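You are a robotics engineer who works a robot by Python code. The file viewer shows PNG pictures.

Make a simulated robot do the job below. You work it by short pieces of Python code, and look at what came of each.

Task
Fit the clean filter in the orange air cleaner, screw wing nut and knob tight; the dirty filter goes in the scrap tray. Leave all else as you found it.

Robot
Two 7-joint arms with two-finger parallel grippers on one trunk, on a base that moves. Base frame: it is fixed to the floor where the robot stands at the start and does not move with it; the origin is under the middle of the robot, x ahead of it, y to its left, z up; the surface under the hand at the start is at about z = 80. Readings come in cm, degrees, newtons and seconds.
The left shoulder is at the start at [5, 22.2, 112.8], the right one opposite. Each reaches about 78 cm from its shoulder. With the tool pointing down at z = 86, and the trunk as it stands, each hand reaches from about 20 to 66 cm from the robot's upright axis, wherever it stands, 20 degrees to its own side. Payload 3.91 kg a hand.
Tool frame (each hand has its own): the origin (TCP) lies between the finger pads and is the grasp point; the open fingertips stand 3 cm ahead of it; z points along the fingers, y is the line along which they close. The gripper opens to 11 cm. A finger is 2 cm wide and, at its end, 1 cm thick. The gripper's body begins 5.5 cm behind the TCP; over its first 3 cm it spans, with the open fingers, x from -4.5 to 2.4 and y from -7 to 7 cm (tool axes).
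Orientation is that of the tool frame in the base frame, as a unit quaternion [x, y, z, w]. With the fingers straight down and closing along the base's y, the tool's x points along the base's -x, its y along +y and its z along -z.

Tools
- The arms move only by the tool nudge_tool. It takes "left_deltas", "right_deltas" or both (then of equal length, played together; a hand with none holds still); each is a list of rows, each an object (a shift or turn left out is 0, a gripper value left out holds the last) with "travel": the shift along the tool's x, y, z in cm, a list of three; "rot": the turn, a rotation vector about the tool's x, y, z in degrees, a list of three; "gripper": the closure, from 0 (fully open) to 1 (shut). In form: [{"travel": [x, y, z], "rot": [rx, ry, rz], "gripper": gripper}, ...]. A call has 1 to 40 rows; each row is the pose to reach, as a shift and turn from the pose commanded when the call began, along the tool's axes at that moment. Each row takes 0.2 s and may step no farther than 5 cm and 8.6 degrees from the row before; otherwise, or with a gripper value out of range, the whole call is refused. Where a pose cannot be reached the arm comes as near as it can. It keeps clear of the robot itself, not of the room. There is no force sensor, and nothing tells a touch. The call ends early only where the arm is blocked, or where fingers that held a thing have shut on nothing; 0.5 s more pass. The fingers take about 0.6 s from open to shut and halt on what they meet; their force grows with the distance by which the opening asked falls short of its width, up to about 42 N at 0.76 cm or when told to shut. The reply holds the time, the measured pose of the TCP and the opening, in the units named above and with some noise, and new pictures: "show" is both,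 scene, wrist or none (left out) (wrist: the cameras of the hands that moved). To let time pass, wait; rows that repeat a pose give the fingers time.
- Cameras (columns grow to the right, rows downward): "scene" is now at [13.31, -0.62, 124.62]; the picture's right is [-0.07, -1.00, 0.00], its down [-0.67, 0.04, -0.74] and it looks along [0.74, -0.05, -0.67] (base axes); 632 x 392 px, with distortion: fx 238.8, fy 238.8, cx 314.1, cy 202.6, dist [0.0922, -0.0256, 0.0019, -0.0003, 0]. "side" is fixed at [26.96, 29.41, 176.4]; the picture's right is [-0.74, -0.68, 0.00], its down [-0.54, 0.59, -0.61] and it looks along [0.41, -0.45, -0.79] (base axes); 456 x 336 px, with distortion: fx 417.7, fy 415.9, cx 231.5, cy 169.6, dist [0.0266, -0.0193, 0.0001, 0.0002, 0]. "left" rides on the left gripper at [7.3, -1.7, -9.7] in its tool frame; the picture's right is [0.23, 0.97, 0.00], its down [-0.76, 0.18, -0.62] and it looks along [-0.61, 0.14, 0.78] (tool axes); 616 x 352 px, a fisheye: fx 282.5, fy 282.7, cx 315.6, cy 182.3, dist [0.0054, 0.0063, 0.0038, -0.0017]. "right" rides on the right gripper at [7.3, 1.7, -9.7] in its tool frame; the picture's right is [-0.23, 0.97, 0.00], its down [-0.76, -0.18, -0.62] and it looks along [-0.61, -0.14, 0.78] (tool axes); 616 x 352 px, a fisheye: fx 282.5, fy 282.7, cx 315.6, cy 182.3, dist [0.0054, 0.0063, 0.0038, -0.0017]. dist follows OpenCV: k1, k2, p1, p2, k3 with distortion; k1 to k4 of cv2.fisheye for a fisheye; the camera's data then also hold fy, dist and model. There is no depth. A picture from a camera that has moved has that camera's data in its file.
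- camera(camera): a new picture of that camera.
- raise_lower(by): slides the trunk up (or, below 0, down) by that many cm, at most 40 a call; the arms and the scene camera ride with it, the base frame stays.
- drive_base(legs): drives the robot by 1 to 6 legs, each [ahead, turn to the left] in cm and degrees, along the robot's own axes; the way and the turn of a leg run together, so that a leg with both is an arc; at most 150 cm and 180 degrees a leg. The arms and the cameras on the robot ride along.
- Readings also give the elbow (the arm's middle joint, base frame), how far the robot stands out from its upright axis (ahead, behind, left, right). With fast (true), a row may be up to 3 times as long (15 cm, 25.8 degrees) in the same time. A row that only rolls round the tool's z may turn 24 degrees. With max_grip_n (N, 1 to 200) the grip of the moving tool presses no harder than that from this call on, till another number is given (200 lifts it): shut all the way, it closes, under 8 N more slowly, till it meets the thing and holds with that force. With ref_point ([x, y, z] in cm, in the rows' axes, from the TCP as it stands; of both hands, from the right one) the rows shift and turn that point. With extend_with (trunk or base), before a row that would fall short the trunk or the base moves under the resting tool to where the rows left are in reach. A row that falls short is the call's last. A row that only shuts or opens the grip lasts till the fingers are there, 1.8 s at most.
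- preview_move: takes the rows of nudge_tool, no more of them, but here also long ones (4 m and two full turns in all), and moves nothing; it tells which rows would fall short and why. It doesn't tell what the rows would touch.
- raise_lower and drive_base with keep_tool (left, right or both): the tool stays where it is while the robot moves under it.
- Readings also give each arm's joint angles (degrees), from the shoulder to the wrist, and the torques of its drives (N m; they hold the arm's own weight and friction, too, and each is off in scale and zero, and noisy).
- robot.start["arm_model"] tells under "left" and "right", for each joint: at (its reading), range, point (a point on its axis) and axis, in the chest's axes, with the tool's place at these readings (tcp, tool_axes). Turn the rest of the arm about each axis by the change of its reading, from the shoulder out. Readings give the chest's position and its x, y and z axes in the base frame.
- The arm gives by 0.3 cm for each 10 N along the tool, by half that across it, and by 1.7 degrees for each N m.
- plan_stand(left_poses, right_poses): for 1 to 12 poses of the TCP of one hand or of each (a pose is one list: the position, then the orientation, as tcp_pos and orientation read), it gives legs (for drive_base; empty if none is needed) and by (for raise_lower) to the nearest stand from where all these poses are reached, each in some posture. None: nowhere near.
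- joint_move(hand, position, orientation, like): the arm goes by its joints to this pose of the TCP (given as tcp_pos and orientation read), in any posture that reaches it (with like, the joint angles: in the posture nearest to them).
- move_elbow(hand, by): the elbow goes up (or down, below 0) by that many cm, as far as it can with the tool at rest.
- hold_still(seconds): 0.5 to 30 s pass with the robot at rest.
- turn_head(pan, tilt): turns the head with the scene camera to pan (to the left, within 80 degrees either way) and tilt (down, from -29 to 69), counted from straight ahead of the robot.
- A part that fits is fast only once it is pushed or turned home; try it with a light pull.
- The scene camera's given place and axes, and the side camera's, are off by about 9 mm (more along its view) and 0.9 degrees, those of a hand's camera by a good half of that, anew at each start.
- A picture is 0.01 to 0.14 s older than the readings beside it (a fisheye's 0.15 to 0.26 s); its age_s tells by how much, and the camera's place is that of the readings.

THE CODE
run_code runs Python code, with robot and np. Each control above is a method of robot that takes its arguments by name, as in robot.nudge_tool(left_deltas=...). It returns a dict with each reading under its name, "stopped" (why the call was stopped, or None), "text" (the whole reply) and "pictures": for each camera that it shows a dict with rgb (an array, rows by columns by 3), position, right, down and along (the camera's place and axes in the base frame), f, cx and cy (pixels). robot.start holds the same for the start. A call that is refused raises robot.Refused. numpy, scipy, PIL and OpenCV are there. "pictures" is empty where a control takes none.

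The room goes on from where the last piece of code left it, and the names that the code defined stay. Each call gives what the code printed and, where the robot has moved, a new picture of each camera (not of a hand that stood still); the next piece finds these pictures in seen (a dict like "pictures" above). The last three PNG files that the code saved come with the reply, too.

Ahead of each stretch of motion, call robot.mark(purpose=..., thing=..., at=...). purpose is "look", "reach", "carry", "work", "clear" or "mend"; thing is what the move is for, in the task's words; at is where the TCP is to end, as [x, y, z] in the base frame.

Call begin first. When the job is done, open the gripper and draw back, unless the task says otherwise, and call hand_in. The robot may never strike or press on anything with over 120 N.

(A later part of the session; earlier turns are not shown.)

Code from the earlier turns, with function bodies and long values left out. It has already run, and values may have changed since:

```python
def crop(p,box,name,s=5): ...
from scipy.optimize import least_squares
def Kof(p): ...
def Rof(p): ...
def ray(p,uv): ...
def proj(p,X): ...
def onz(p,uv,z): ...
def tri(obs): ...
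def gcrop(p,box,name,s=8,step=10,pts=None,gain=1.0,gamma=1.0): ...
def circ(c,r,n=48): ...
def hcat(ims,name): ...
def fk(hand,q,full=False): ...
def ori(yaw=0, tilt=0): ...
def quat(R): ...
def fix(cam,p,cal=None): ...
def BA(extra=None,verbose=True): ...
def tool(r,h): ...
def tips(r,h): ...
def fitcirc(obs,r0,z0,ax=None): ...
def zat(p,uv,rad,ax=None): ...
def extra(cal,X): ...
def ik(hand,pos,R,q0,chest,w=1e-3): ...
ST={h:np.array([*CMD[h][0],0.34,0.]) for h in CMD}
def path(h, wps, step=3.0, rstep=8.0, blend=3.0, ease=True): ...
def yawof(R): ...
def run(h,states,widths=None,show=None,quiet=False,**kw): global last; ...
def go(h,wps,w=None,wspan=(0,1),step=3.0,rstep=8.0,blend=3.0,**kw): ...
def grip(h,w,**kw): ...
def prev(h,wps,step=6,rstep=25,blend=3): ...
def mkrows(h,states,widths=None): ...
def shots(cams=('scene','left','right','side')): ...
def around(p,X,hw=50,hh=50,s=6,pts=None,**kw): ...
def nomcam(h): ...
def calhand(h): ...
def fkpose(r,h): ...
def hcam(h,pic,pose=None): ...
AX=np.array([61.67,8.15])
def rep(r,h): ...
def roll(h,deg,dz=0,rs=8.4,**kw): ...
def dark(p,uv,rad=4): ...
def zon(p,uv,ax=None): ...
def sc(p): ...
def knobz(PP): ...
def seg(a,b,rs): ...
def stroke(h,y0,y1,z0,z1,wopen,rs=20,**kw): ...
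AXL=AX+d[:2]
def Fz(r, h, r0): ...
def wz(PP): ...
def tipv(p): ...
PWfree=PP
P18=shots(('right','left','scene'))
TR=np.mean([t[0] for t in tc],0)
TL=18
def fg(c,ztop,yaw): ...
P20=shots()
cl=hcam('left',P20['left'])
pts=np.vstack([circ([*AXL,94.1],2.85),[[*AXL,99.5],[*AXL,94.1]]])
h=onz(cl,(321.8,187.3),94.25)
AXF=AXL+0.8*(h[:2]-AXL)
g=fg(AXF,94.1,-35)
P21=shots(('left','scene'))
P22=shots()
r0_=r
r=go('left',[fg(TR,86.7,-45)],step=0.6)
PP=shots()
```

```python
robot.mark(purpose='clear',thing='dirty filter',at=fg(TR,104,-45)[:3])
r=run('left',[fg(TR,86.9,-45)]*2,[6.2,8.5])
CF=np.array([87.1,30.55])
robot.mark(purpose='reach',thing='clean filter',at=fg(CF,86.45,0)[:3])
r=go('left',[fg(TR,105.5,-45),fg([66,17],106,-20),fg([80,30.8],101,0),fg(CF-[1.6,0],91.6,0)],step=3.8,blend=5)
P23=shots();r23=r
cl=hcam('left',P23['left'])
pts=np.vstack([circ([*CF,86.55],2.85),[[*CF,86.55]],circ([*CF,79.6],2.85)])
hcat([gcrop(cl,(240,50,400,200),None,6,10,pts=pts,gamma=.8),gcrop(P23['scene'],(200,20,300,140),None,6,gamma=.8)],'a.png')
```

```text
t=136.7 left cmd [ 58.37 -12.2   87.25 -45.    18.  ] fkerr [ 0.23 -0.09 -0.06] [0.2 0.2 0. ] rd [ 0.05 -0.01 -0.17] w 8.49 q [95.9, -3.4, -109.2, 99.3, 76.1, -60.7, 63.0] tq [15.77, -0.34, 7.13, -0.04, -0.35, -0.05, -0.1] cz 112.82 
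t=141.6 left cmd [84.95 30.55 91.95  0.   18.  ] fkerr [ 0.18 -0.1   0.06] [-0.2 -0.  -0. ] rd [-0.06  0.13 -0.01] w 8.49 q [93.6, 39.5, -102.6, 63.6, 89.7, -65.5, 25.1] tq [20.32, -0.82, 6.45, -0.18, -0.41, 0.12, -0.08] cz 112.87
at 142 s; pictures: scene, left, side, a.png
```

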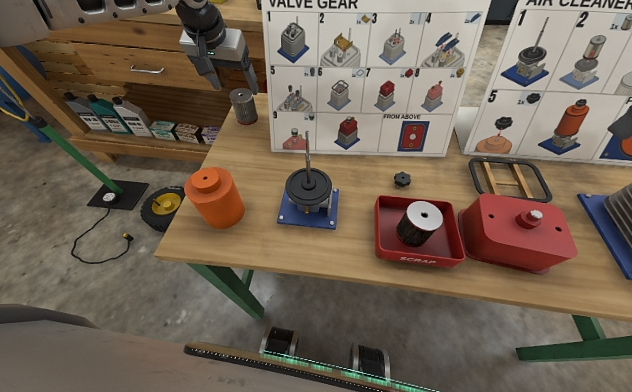

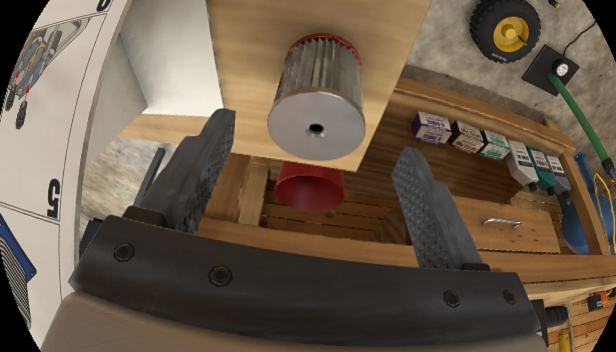

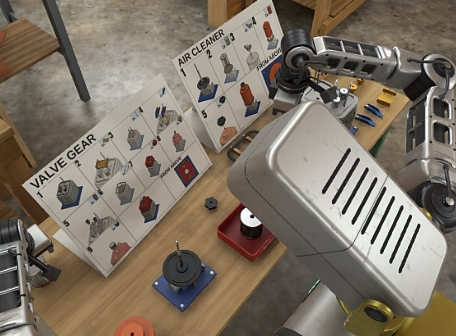

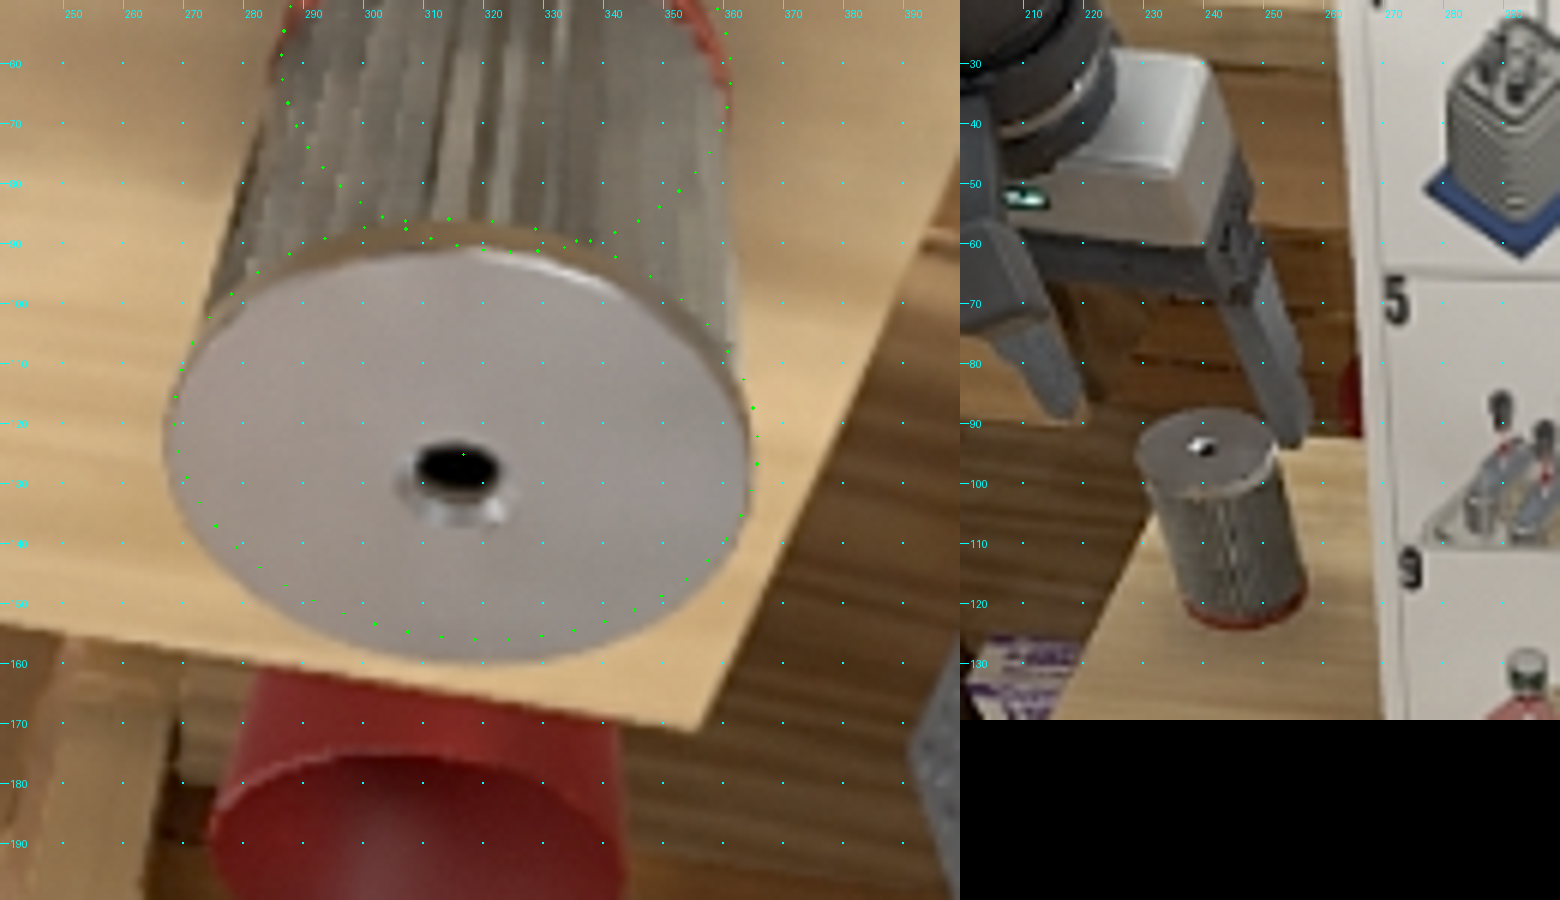

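```python
def fitrim(p,uvs,rad,x0):
    s=least_squares(lambda x:[np.linalg.norm(onz(p,uv,x[2])[:2]-x[:2])-rad for uv in uvs],x0);return s.x,np.round(s.fun,2)
c22=hcam('left',P22['left'],(np.array(fg([0,0],0,0)[:3]),ori(0,TL)))
ref,res=fitrim(c22,[(250.2,176),(315,142.5),(383.6,183),(322,218.3),(280,149),(360,154.5)],2.85,[0,0,0]);print(ref,res,onz(c22,(316.6,187.8),ref[2]))
cf,res=fitrim(cl,[(266.7,123),(315,90.8),(364.8,128),(318,159.8),(283,98.2),(345,99.5)],2.85,[*CF,86.5]);print(cf,res,onz(cl,(315.6,130),cf[2]))
t=cf-ref;print(t)
r=go('left',[fg(t,t[2],0)],step=1.8)
P24=shots(('left','scene'))
hcat([gcrop(P24['left'],(240,30,400,230),None,4,20,gamma=.8),gcrop(P22['left'],(240,30,400,230),None,4,20,gamma=.8)],'a.png')
```

```text
[0.06793238 0.06903634 0.23949843] [ 0.03  0.04 -0.01 -0.   -0.07  0.01] [0.0481352  0.05950017 0.23949843]
[87.25531044 30.51348099 86.76527338] [ 0.02 -0.01  0.02 -0.02 -0.01 -0.01] [87.29255924 30.53940087 86.76527338]
[87.18737806 30.44444465 86.52577495]
t=142.8 left cmd [86.64 30.44 86.88  0.   18.  ] fkerr [ 0.07  0.06 -0.08] [-0.2 -0.1  0. ] rd [ 0.    0.12 -0.07] w 8.49 q [86.7, 34.8, -101.5, 54.3, 89.3, -60.5, 21.2] tq [20.49, -0.29, 5.83, -0.06, -0.42, 0.13, -0.09] cz 112.87
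at 143 s; pictures: scene, left, side, a.png
```

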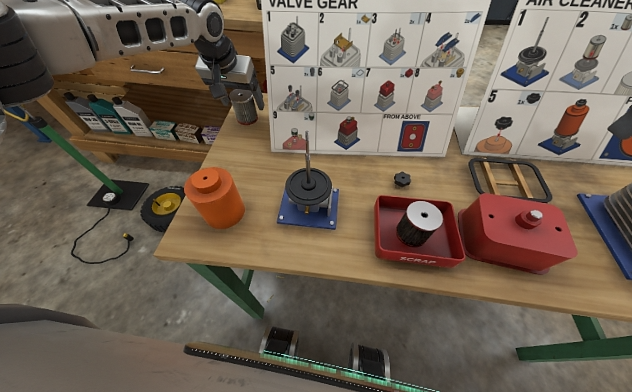

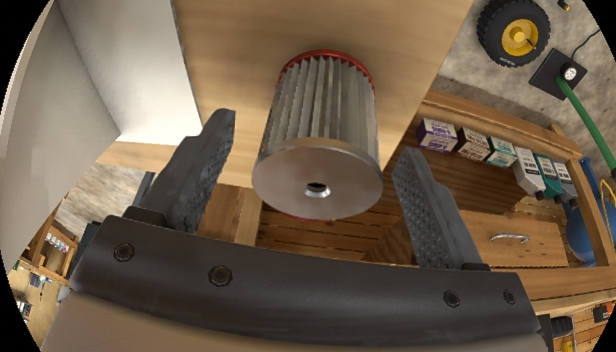

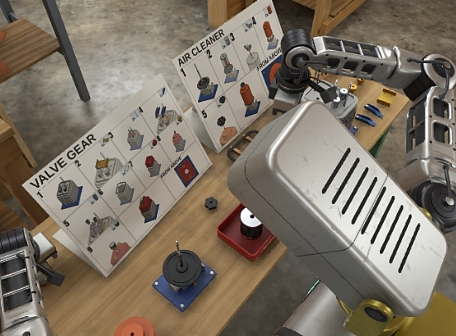

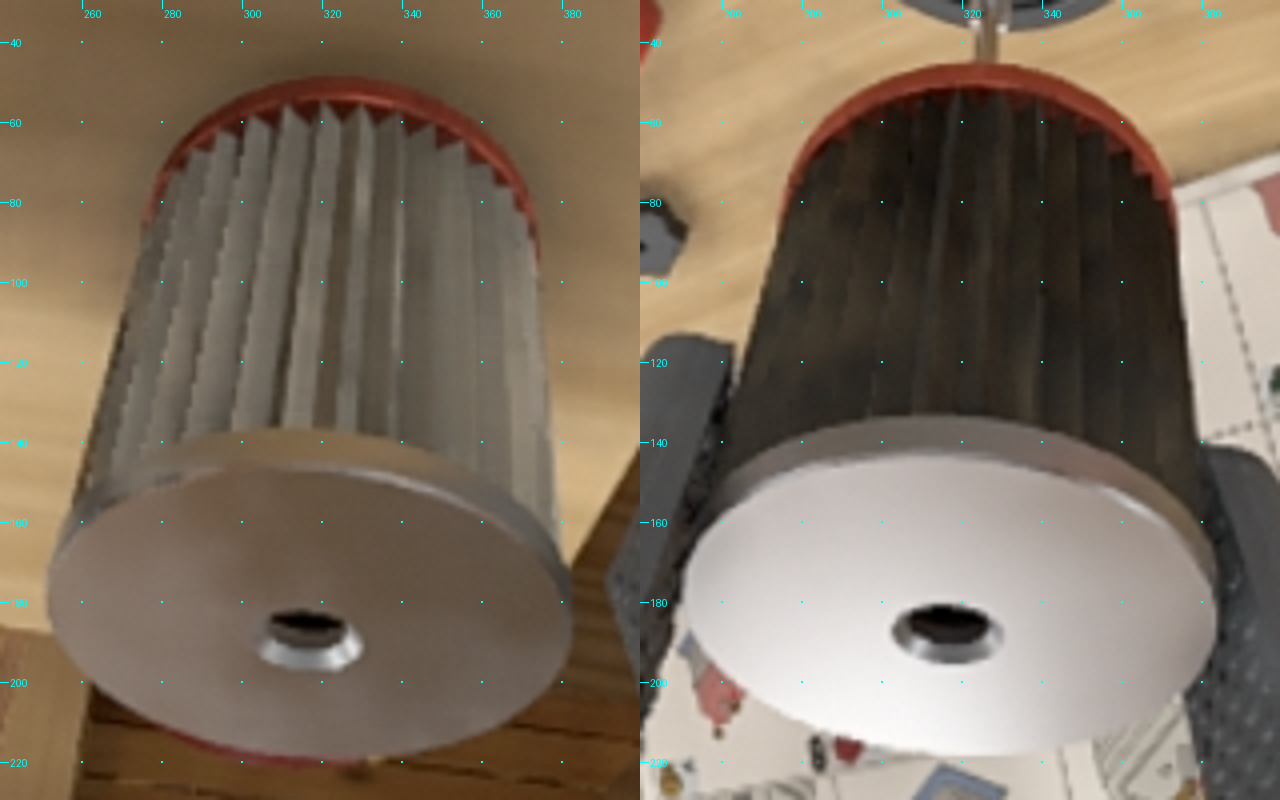

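```python
s=ST['left'].copy();s[0]+=0.15
r=run('left',[s]*2,[6.8,0],max_grip_n=22)
assert 5.3<r['left_grip_width']<5.9
AXF=np.array([61.66,8.06])
robot.mark(purpose='carry',thing='clean filter: onto the stud',at=fg(AXF,94.1,-35)[:3])
r=go('left',[fg([86.5,30.6],92,0),fg([79,30],104,-6),fg([66,15],109.5,-32),fg(AXF,108.0,-35)],step=3.2,blend=5)
P25=shots();r25=r
hcat([gcrop(P25['left'],(240,0,400,230),None,4,20,gamma=.8),gcrop(P22['left'],(240,0,400,230),None,4,20,gamma=.8)],'a.png')
hcat([gcrop(P25['scene'],(265,40,345,200),None,6,gamma=.7),gcrop(P22['scene'],(265,40,345,200),None,6,gamma=.7)],'b.png')
```

```text
t=144.5 left cmd [86.79 30.44 86.88  0.   18.  ] fkerr [ 0.05 -0.01 -0.01] [-0.2 -0.   0.1] rd [ 0.02  0.11 -0.01] w 5.59 q [86.7, 34.4, -101.4, 53.7, 89.4, -60.7, 21.0] tq [20.76, -0.3, 5.87, 0.02, -0.24, 0.09, -0.12] cz 112.87 
t=148.2 left cmd [ 61.21   8.38 108.35 -35.    18.  ] fkerr [-0.06  0.01 -0.06] [ 0.2 -0.1 -0. ] rd [-0.18  0.05  0.06] w 5.59 q [117.1, 39.3, -91.4, 119.3, 103.1, -80.9, 45.8] tq [12.87, -2.38, 6.94, -1.79, -0.31, -0.02, -0.19] cz 112.75
at 148 s; pictures: scene, left, side, a.png, b.png
```

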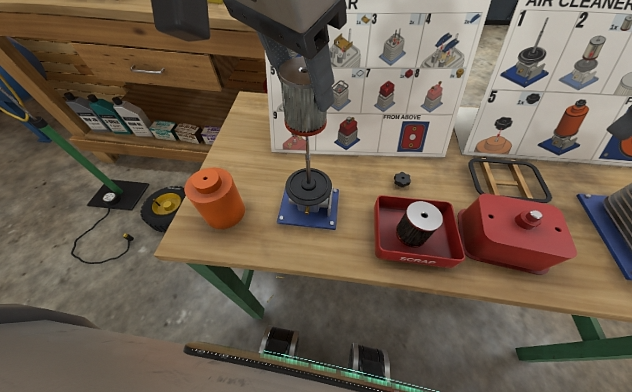

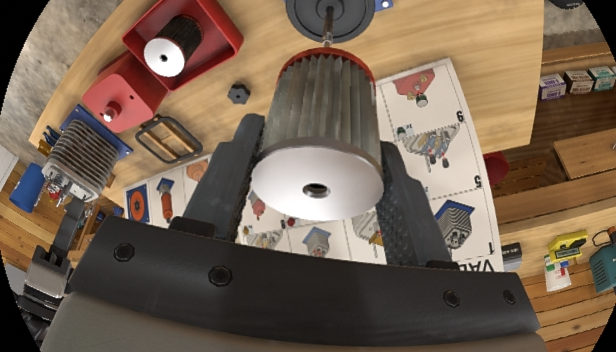

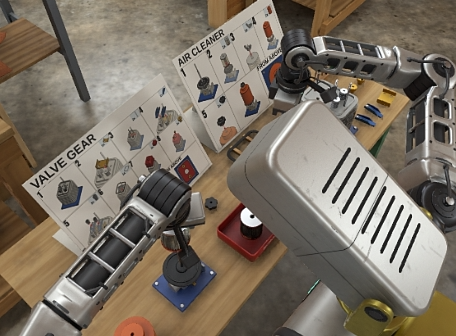

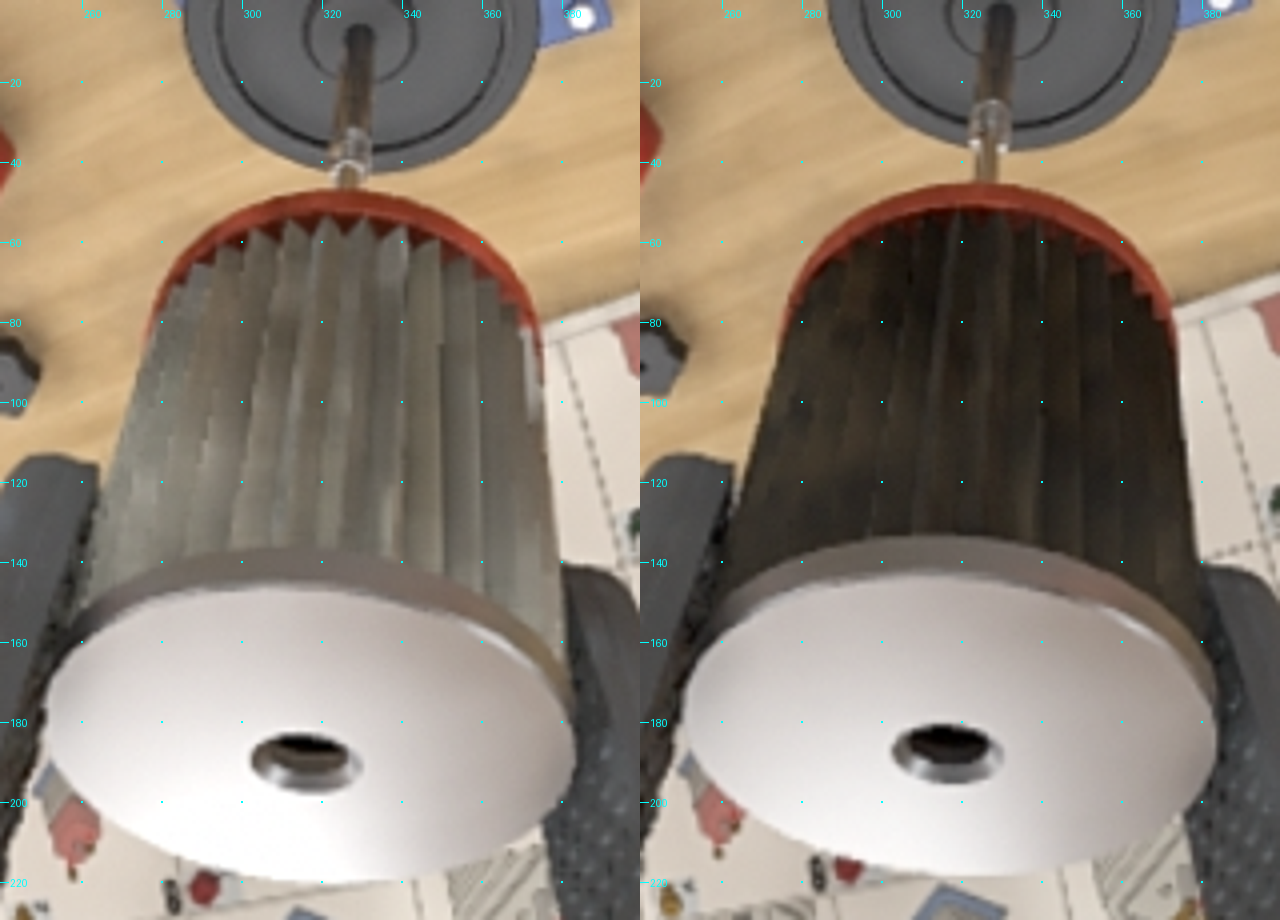

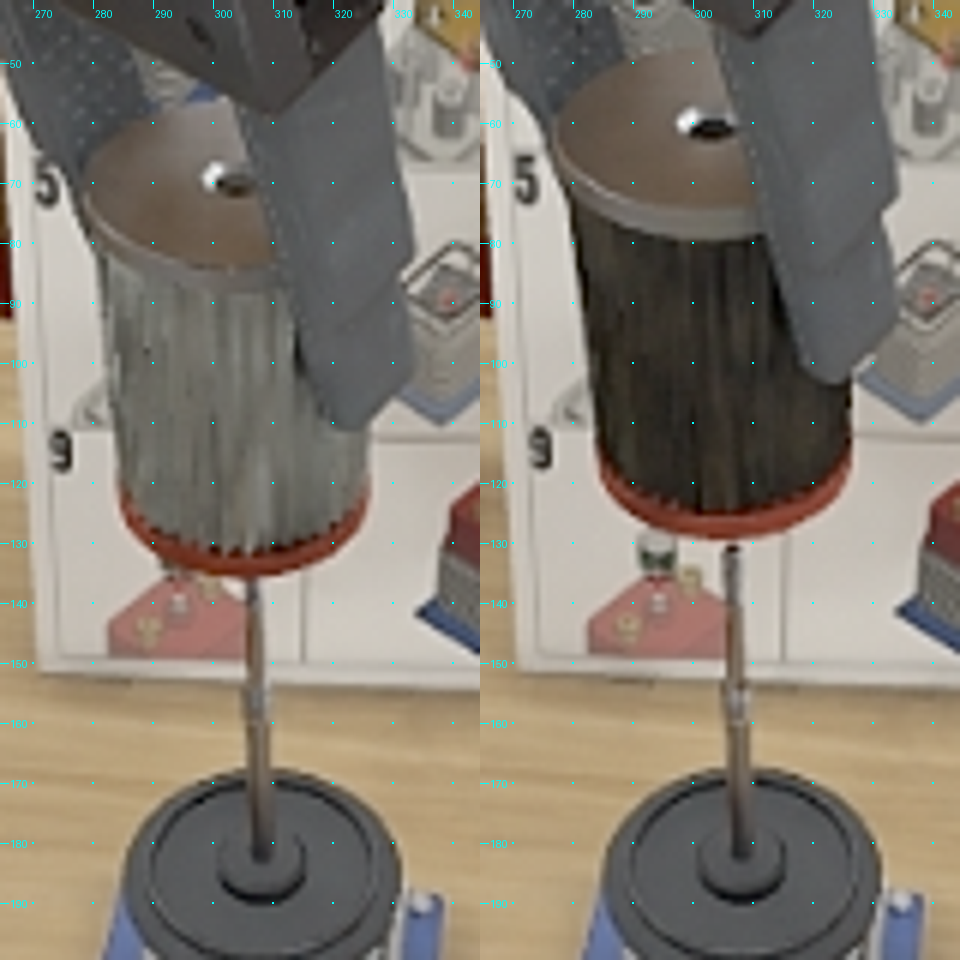

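```python
AXF=np.array([61.68,7.98])
r=go('left',[fg(AXF,100.4,-35)],step=1.6);r0_=r
P26=shots();r26=r
axis=np.array([[*AX,z] for z in np.arange(87,102,1.)])
cr=hcam('right',P26['right'],fkpose(r,'right'))
hcat([gcrop(P26['left'],(260,0,390,230),None,4,20,gamma=.8),gcrop(sc(P26['scene']),(275,100,340,210),None,8,gamma=.7,pts=np.vstack([axis,circ([*AX,93.5],2.9)])),gcrop(cr,(545,80,616,200),None,6,gamma=.7)],'a.png')
```

```text
t=149.9 left cmd [ 61.23   8.3  100.75 -35.    18.  ] fkerr [ 0.12 -0.09  0.04] [ 0.1 -0.  -0.1] rd [ 0.1  -0.05 -0.08] w 5.59 q [110.0, 39.5, -98.4, 124.1, 91.5, -73.4, 50.0] tq [13.5, -2.28, 7.01, -1.16, -0.35, 0.0, -0.14] cz 112.66
at 150 s; pictures: scene, left, side, a.png
```

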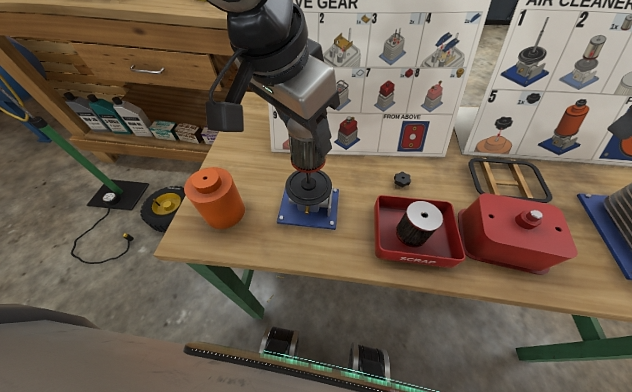

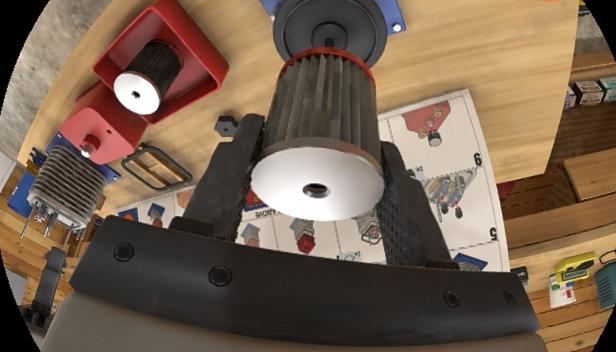

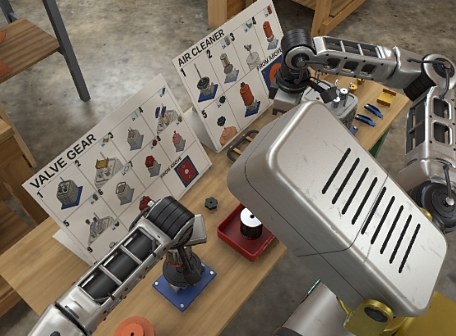

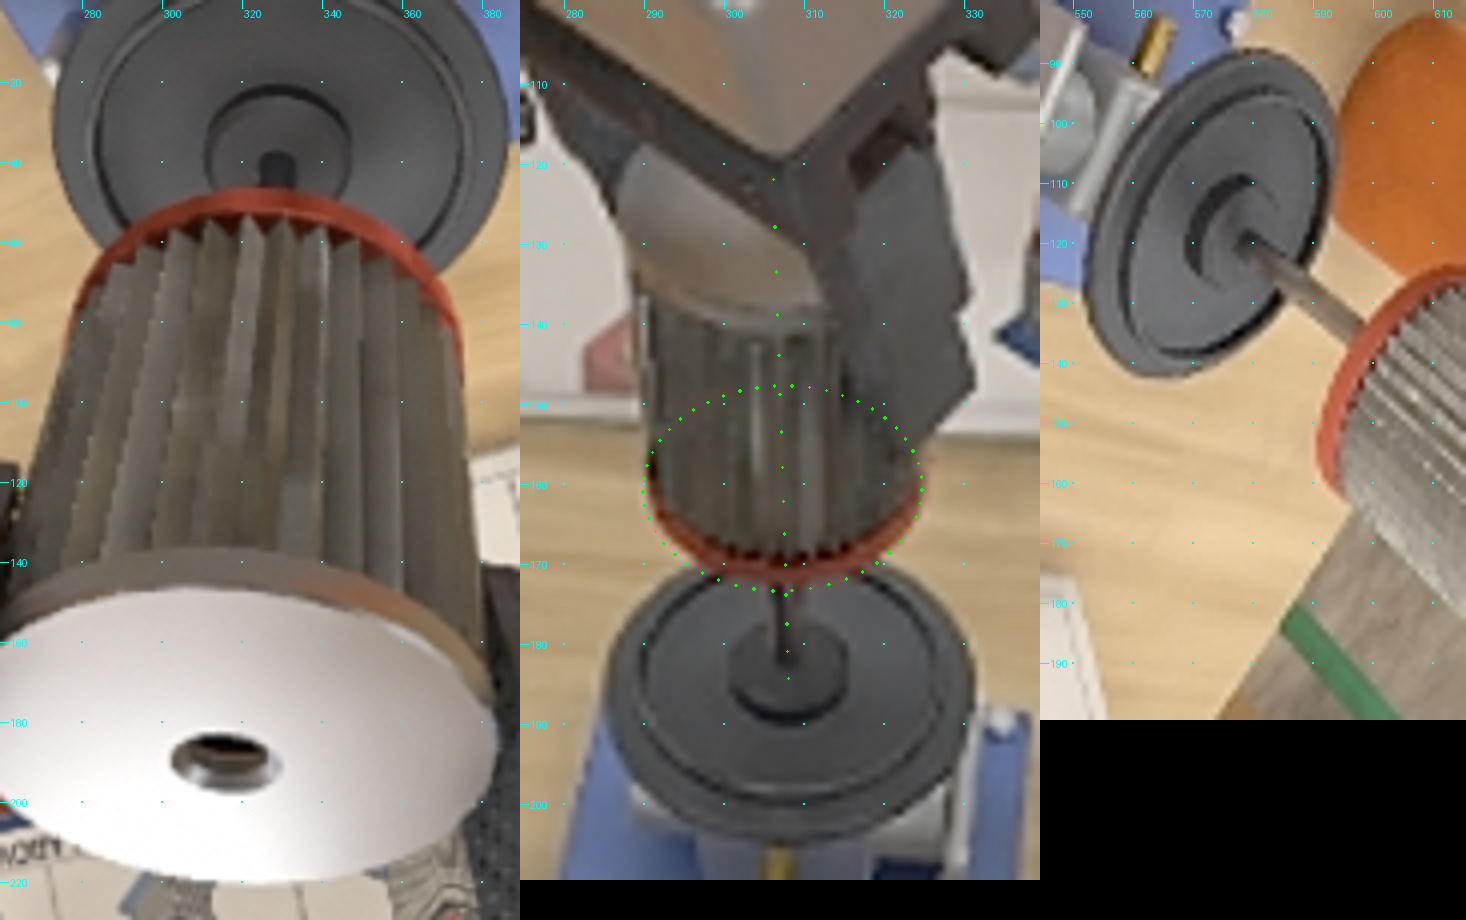

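```python
r=go('left',[fg(AXF,98.7,-35)],step=0.5);print(Fz(r,'left',r0_))
PP=shots(('left','scene'))
gcrop(PP['left'],(270,150,365,230),'a.png',9,gamma=.8)
```

```text
t=151.1 left cmd [ 61.23   8.3   99.05 -35.    18.  ] fkerr [ 0.13 -0.09 -0.07] [ 0.2 -0.1 -0.1] rd [ 0.11 -0.05 -0.1 ] w 5.59 q [107.9, 39.4, -99.9, 124.8, 88.2, -72.0, 51.1] tq [13.88, -1.92, 6.84, -1.1, -0.51, 0.06, -0.13] cz 112.65 
[-0.8  0.2  0.1]
at 151 s; pictures: scene, left, side, a.png
```

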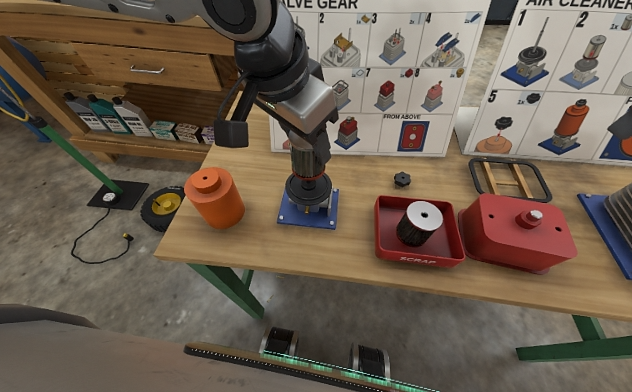

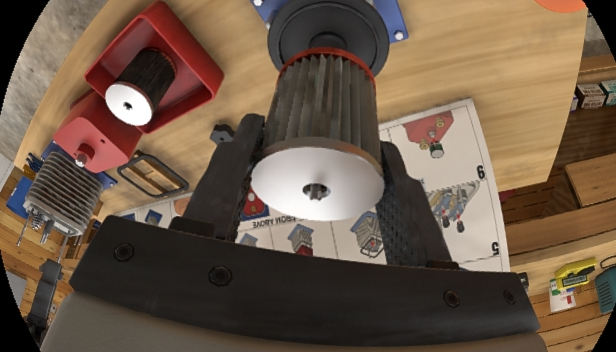

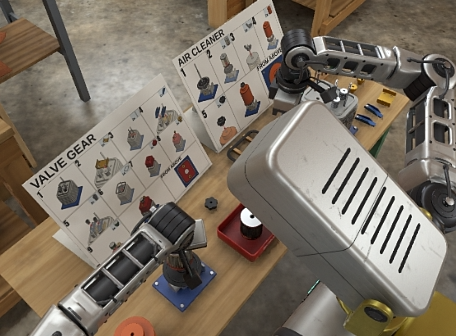

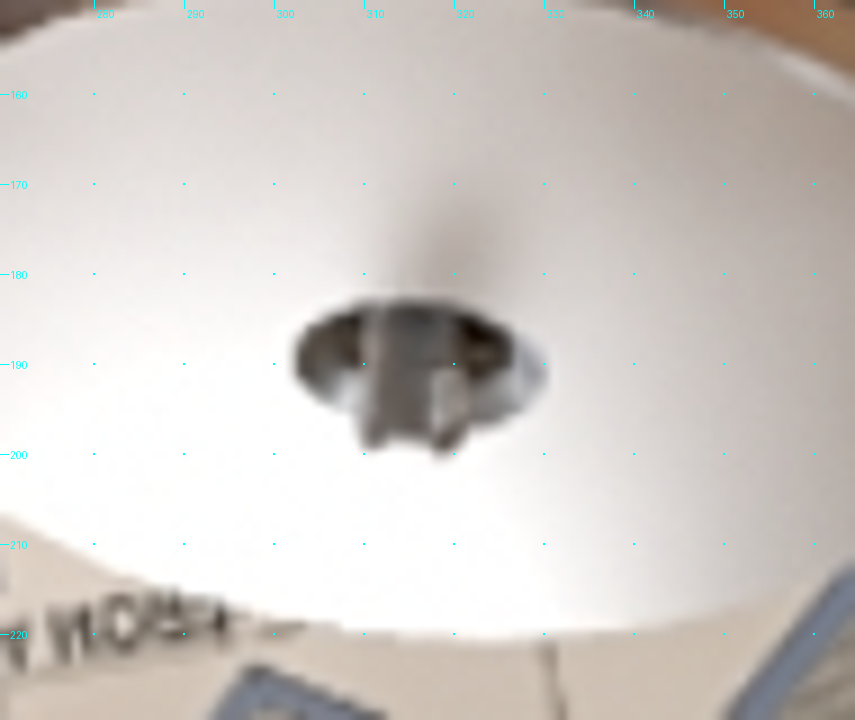

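```python
r=run('left',[fg(AXF,z,-35) for z in (98.1,97.1,96.2,95.5,95.0,94.6,94.3,94.05,93.85)]);print(Fz(r,'left',r0_))
PP=shots(('left','scene'))
hcat([gcrop(PP['left'],(245,10,400,240),None,4,20,gamma=.7),gcrop(P21['left'],(245,10,400,240),None,4,20,gamma=.7)],'a.png')
```

```text
t=153.0 left cmd [ 61.23   8.3   94.2  -35.    18.  ] fkerr [ 0.13 -0.09  0.29] [ 0.1 -0.  -0.1] rd [ 0.01 -0.03  0.04] w 5.59 q [103.5, 38.8, -104.8, 125.5, 80.3, -67.7, 53.7] tq [12.95, -1.11, 6.18, -0.92, -0.8, 0.16, -0.16] cz 112.67 
[-2.9  1.1  3.2]
at 153 s; pictures: scene, left, side, a.png
```

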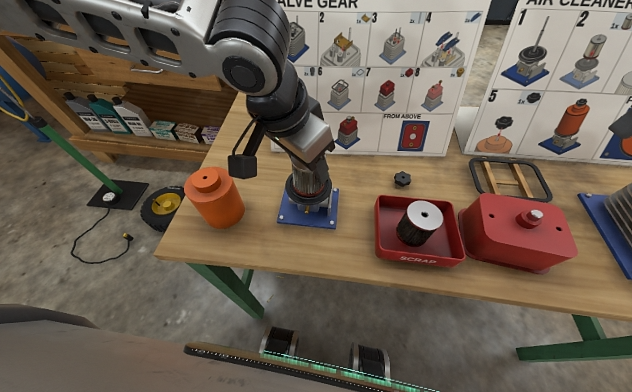

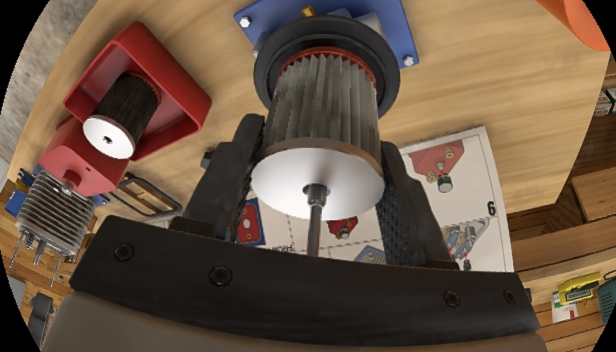

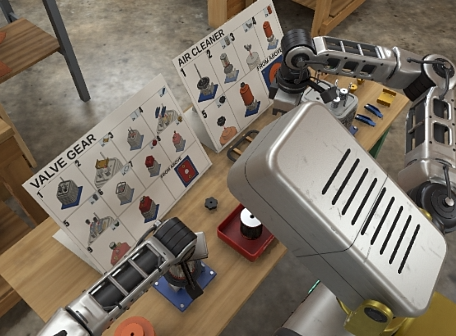

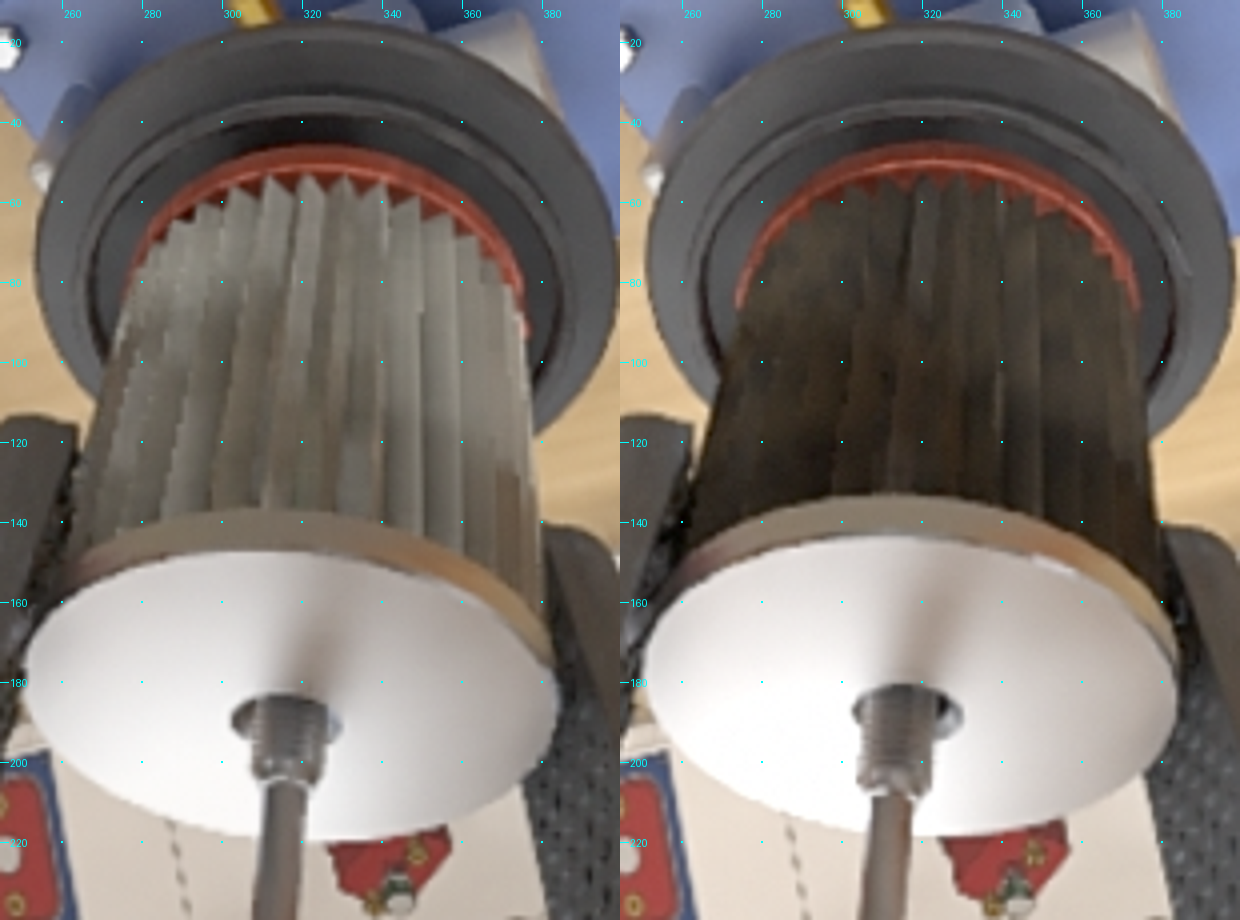

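```python
robot.mark(purpose='clear',thing='clean filter',at=[58,30,104])
r=run('left',[fg(AXF,94.0,-35)]*2,[6.1,8.5])
P27=shots(('left','scene'))
hcat([gcrop(P27['left'],(245,10,410,240),None,4,20,gamma=.7),gcrop(P20['left'],(245,10,410,240),None,4,20,gamma=.7)],'a.png')
```

```text
t=153.7 left cmd [ 61.23   8.3   94.35 -35.    18.  ] fkerr [ 0.27 -0.13  0.15] [ 0.  -0.1 -0.1] rd [0.13 0.05 0.1 ] w 8.48 q [103.4, 38.7, -104.7, 125.2, 80.3, -67.7, 53.5] tq [14.07, -1.83, 6.59, -0.15, -0.45, -0.04, -0.1] cz 112.66
at 154 s; pictures: scene, left, side, a.png
```

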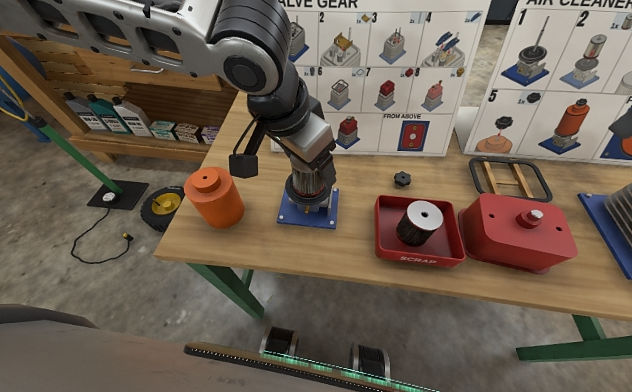

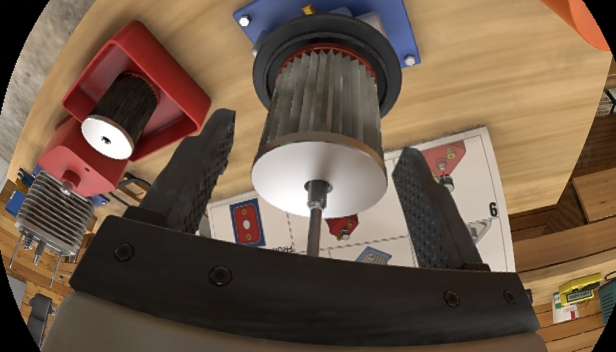

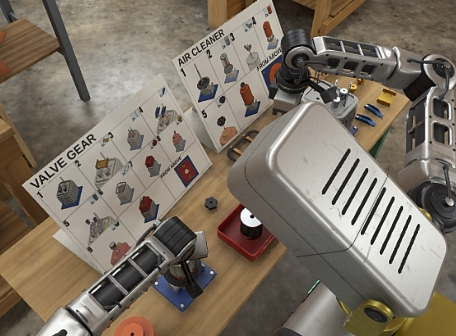

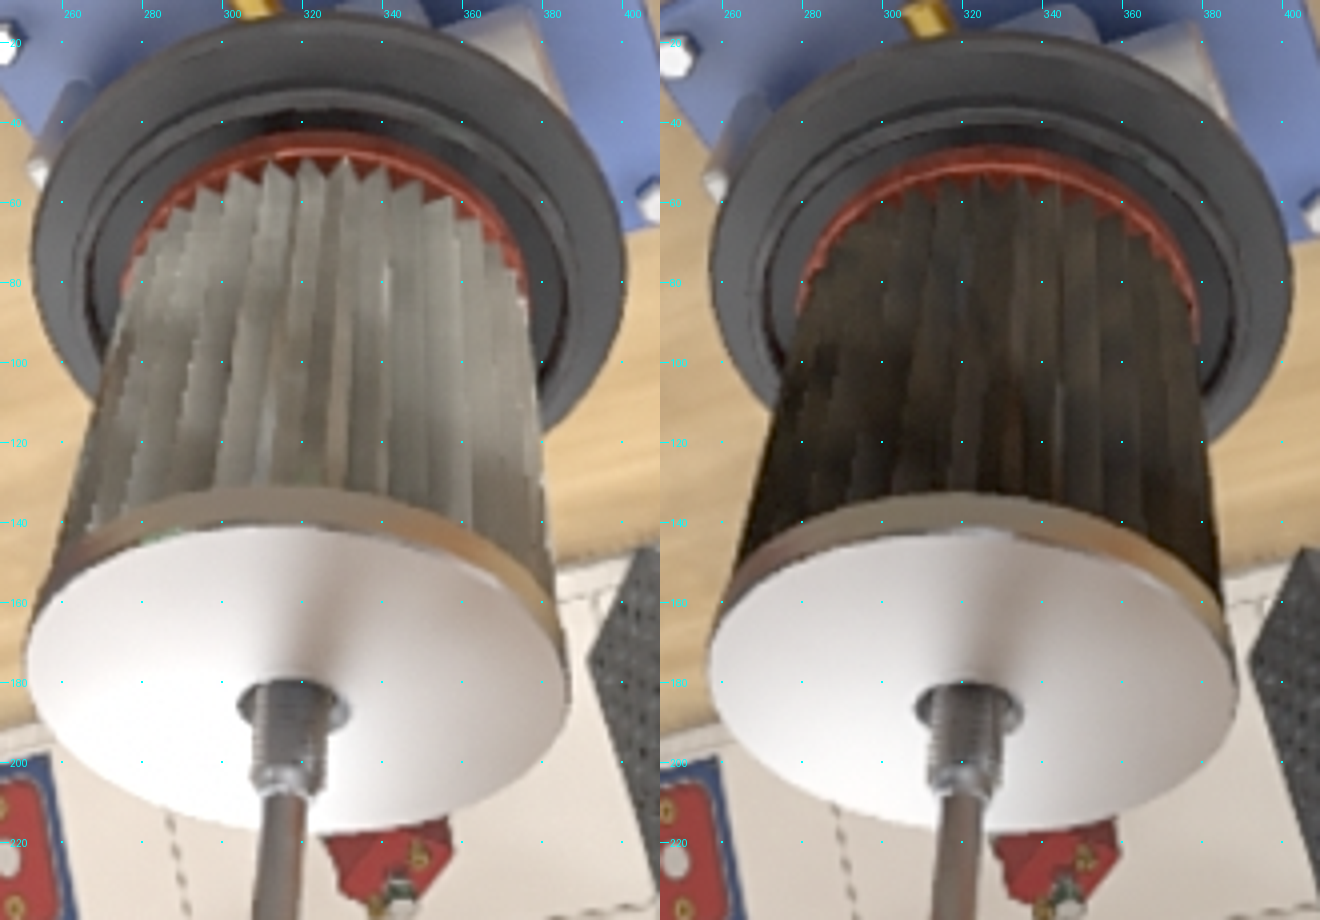

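```python
r=go('left',[fg(AXF,106,-35),[58,30,104,-10,0]],w=11,wspan=(.4,1),step=3.2,blend=2.5)
robot.mark(purpose='carry',thing='wing nut: onto the stud',at=[*AX,97.5])
r=go('right',[[*AX,106.5,66,0],[*AX,103.6,72,0]],step=4,blend=3);r0_=r
P28=shots();r28=r
hcat([gcrop(P28['right'],(265,85,345,190),None,7,gamma=.8),gcrop(P18['right'],(265,85,345,190),None,7,gamma=.8),gcrop(P28['scene'],(285,95,330,170),None,9,gamma=.8)],'a.png')
```

```text
t=156.6 left cmd [ 58.  30. 104. -10.   0.] fkerr [ 0.09 -0.12  0.13] [-0.1 -0.   0.1] rd [ 0.05 -0.03  0.18] w 10.97 q [117.7, 71.7, -99.8, 120.3, 105.9, -99.8, 39.0] tq [10.95, -5.52, 6.46, -0.69, -0.27, -0.21, -0.1] cz 112.76 
t=159.7 right cmd [ 61.67   8.15 103.6   72.     0.  ] fkerr [-0.02  0.15  0.08] [ 0.   0.1 -0.2] rd [-0.02  0.18  0.04] w 1.37 q [104.7, 0.2, -87.9, 83.9, -75.5, 93.6, -167.0] tq [13.03, 1.11, 6.46, -1.04, -0.25, 0.0, 0.07] cz 112.8
at 160 s; pictures: scene, right, left, side, a.png
```

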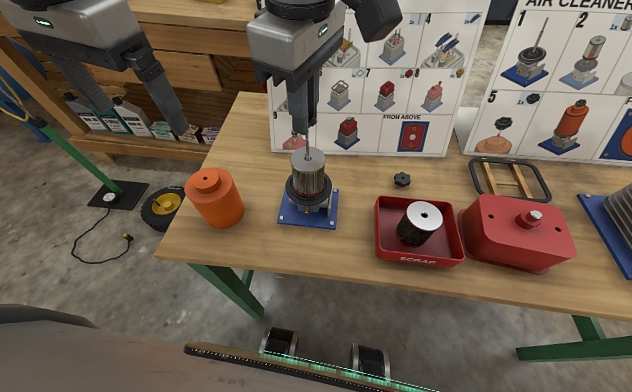

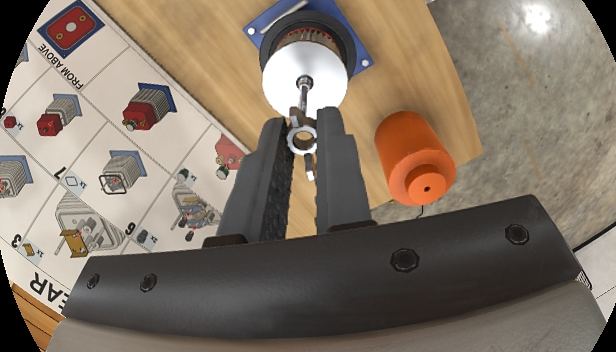

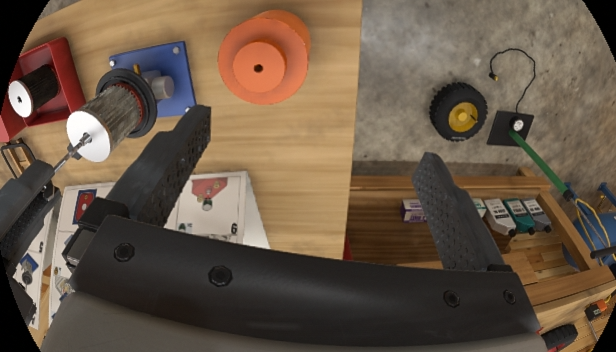

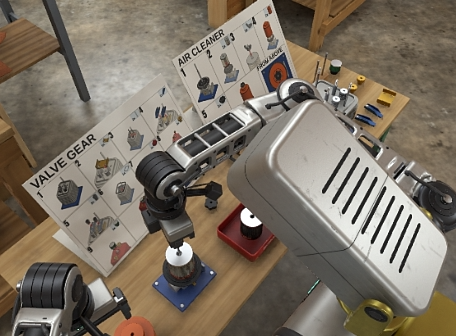

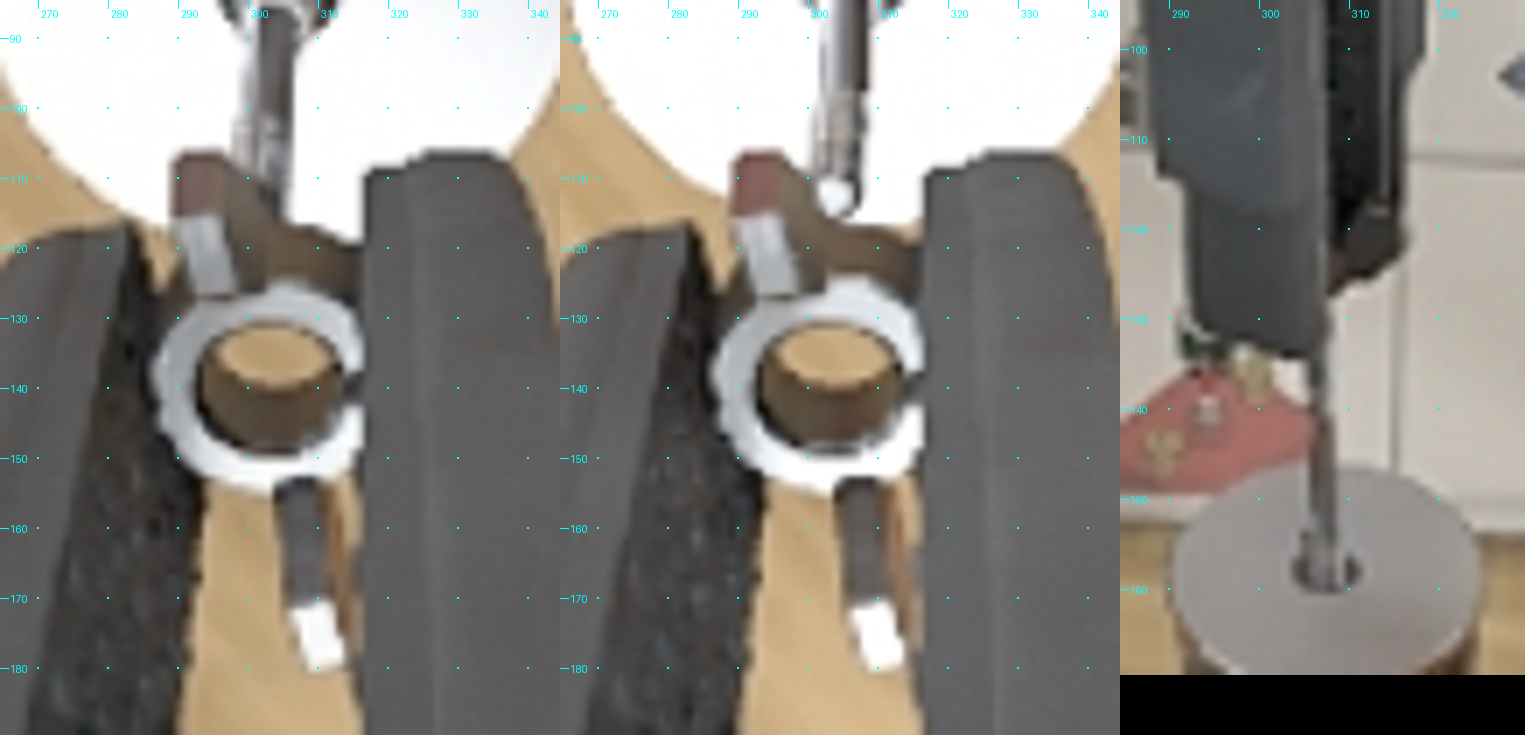

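```python
A2=AX+[0.03,-0.07]
r=go('right',[[*A2,101.3,72,0]],step=0.6);print(Fz(r,'right',r0_))
PP=shots(('right','scene'))
hcat([gcrop(PP['right'],(265,85,345,190),None,8,gamma=.8),gcrop(PP['scene'],(285,95,330,170),None,9,gamma=.8)],'a.png')
```

```text
t=161.0 right cmd [ 61.7    8.08 101.3   72.     0.  ] fkerr [ 0.09 -0.12  0.01] [-0.   0.2 -0.3] rd [-0.06 -0.06  0.1 ] w 1.37 q [102.4, 1.0, -89.7, 85.6, -77.5, 91.5, -166.6] tq [12.83, 0.71, 6.74, -1.16, -0.23, 0.06, 0.06] cz 112.8 
[ 0.2  0.1 -0.4]
at 161 s; pictures: scene, right, side, a.png
```

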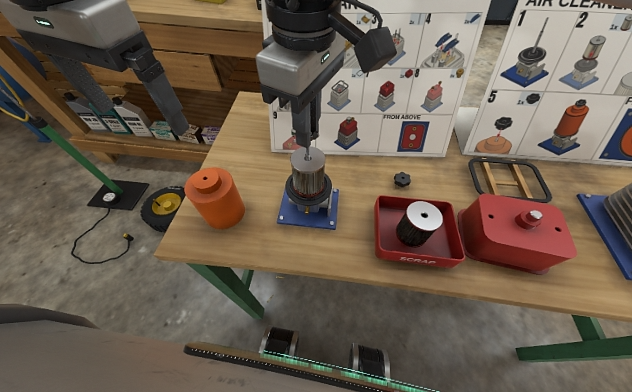

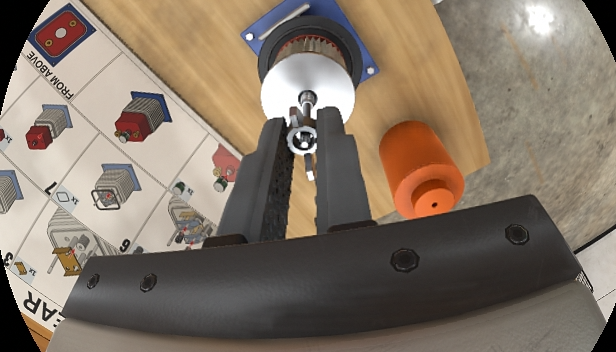

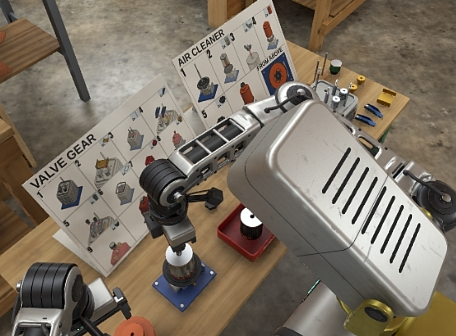

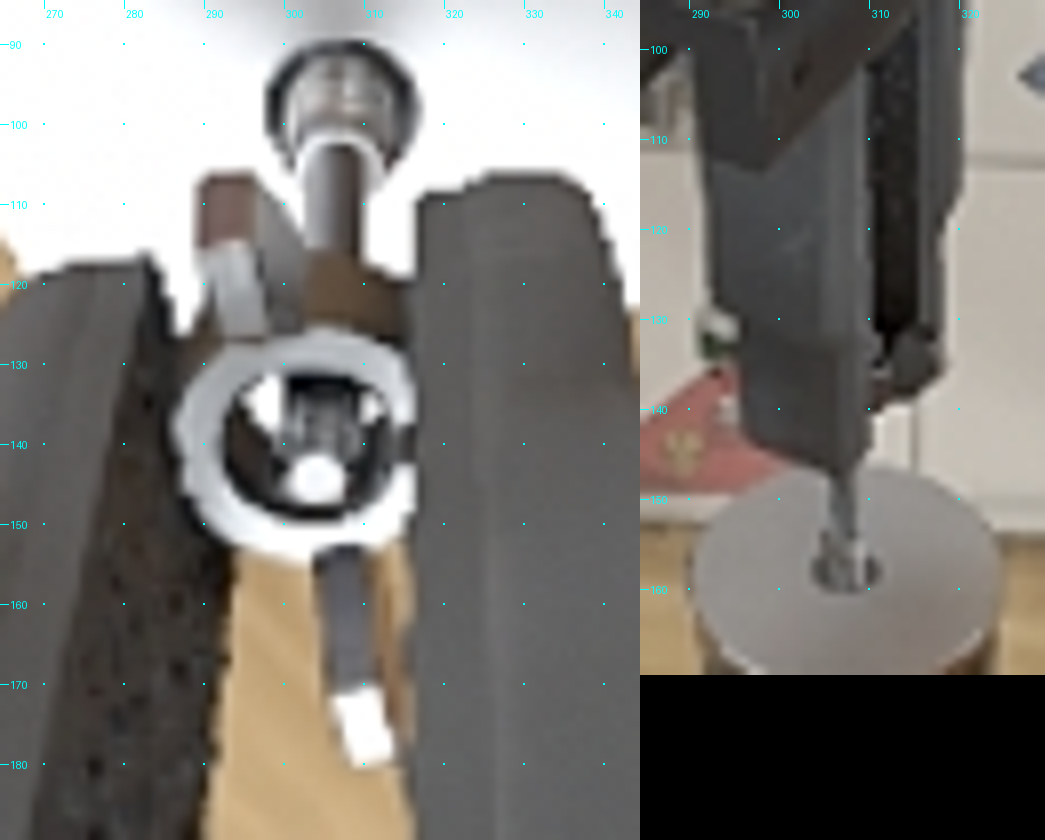

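```python
r=run('right',[[*AX,z,y,0] for z,y in ((100.7,72.5),(99.8,73),(99.0,74),(98.4,75),(98.0,75),(97.65,75),(97.38,75))]);print(Fz(r,'right',r0_))
PP=shots(('right','scene','left'));print(tipv(PP['right']))
hcat([gcrop(PP['right'],(265,85,345,220),None,7,gamma=.8),gcrop(PWfree['right'],(265,85,345,220),None,7,gamma=.8)],'a.png')
```

```text
t=162.7 right cmd [61.67  8.15 97.38 75.    0.  ] fkerr [0.02 0.03 0.08] [-0.1 -0.1 -0.1] rd [0.11 0.12 0.15] w 1.37 q [98.7, 0.7, -92.6, 87.0, -81.3, 88.1, -168.6] tq [12.15, -0.52, 6.19, -0.61, -0.06, -0.39, 0.11] cz 112.8 
[ 1.  -2.3  2.5]
209.0
at 163 s; pictures: scene, right, side, a.png
```

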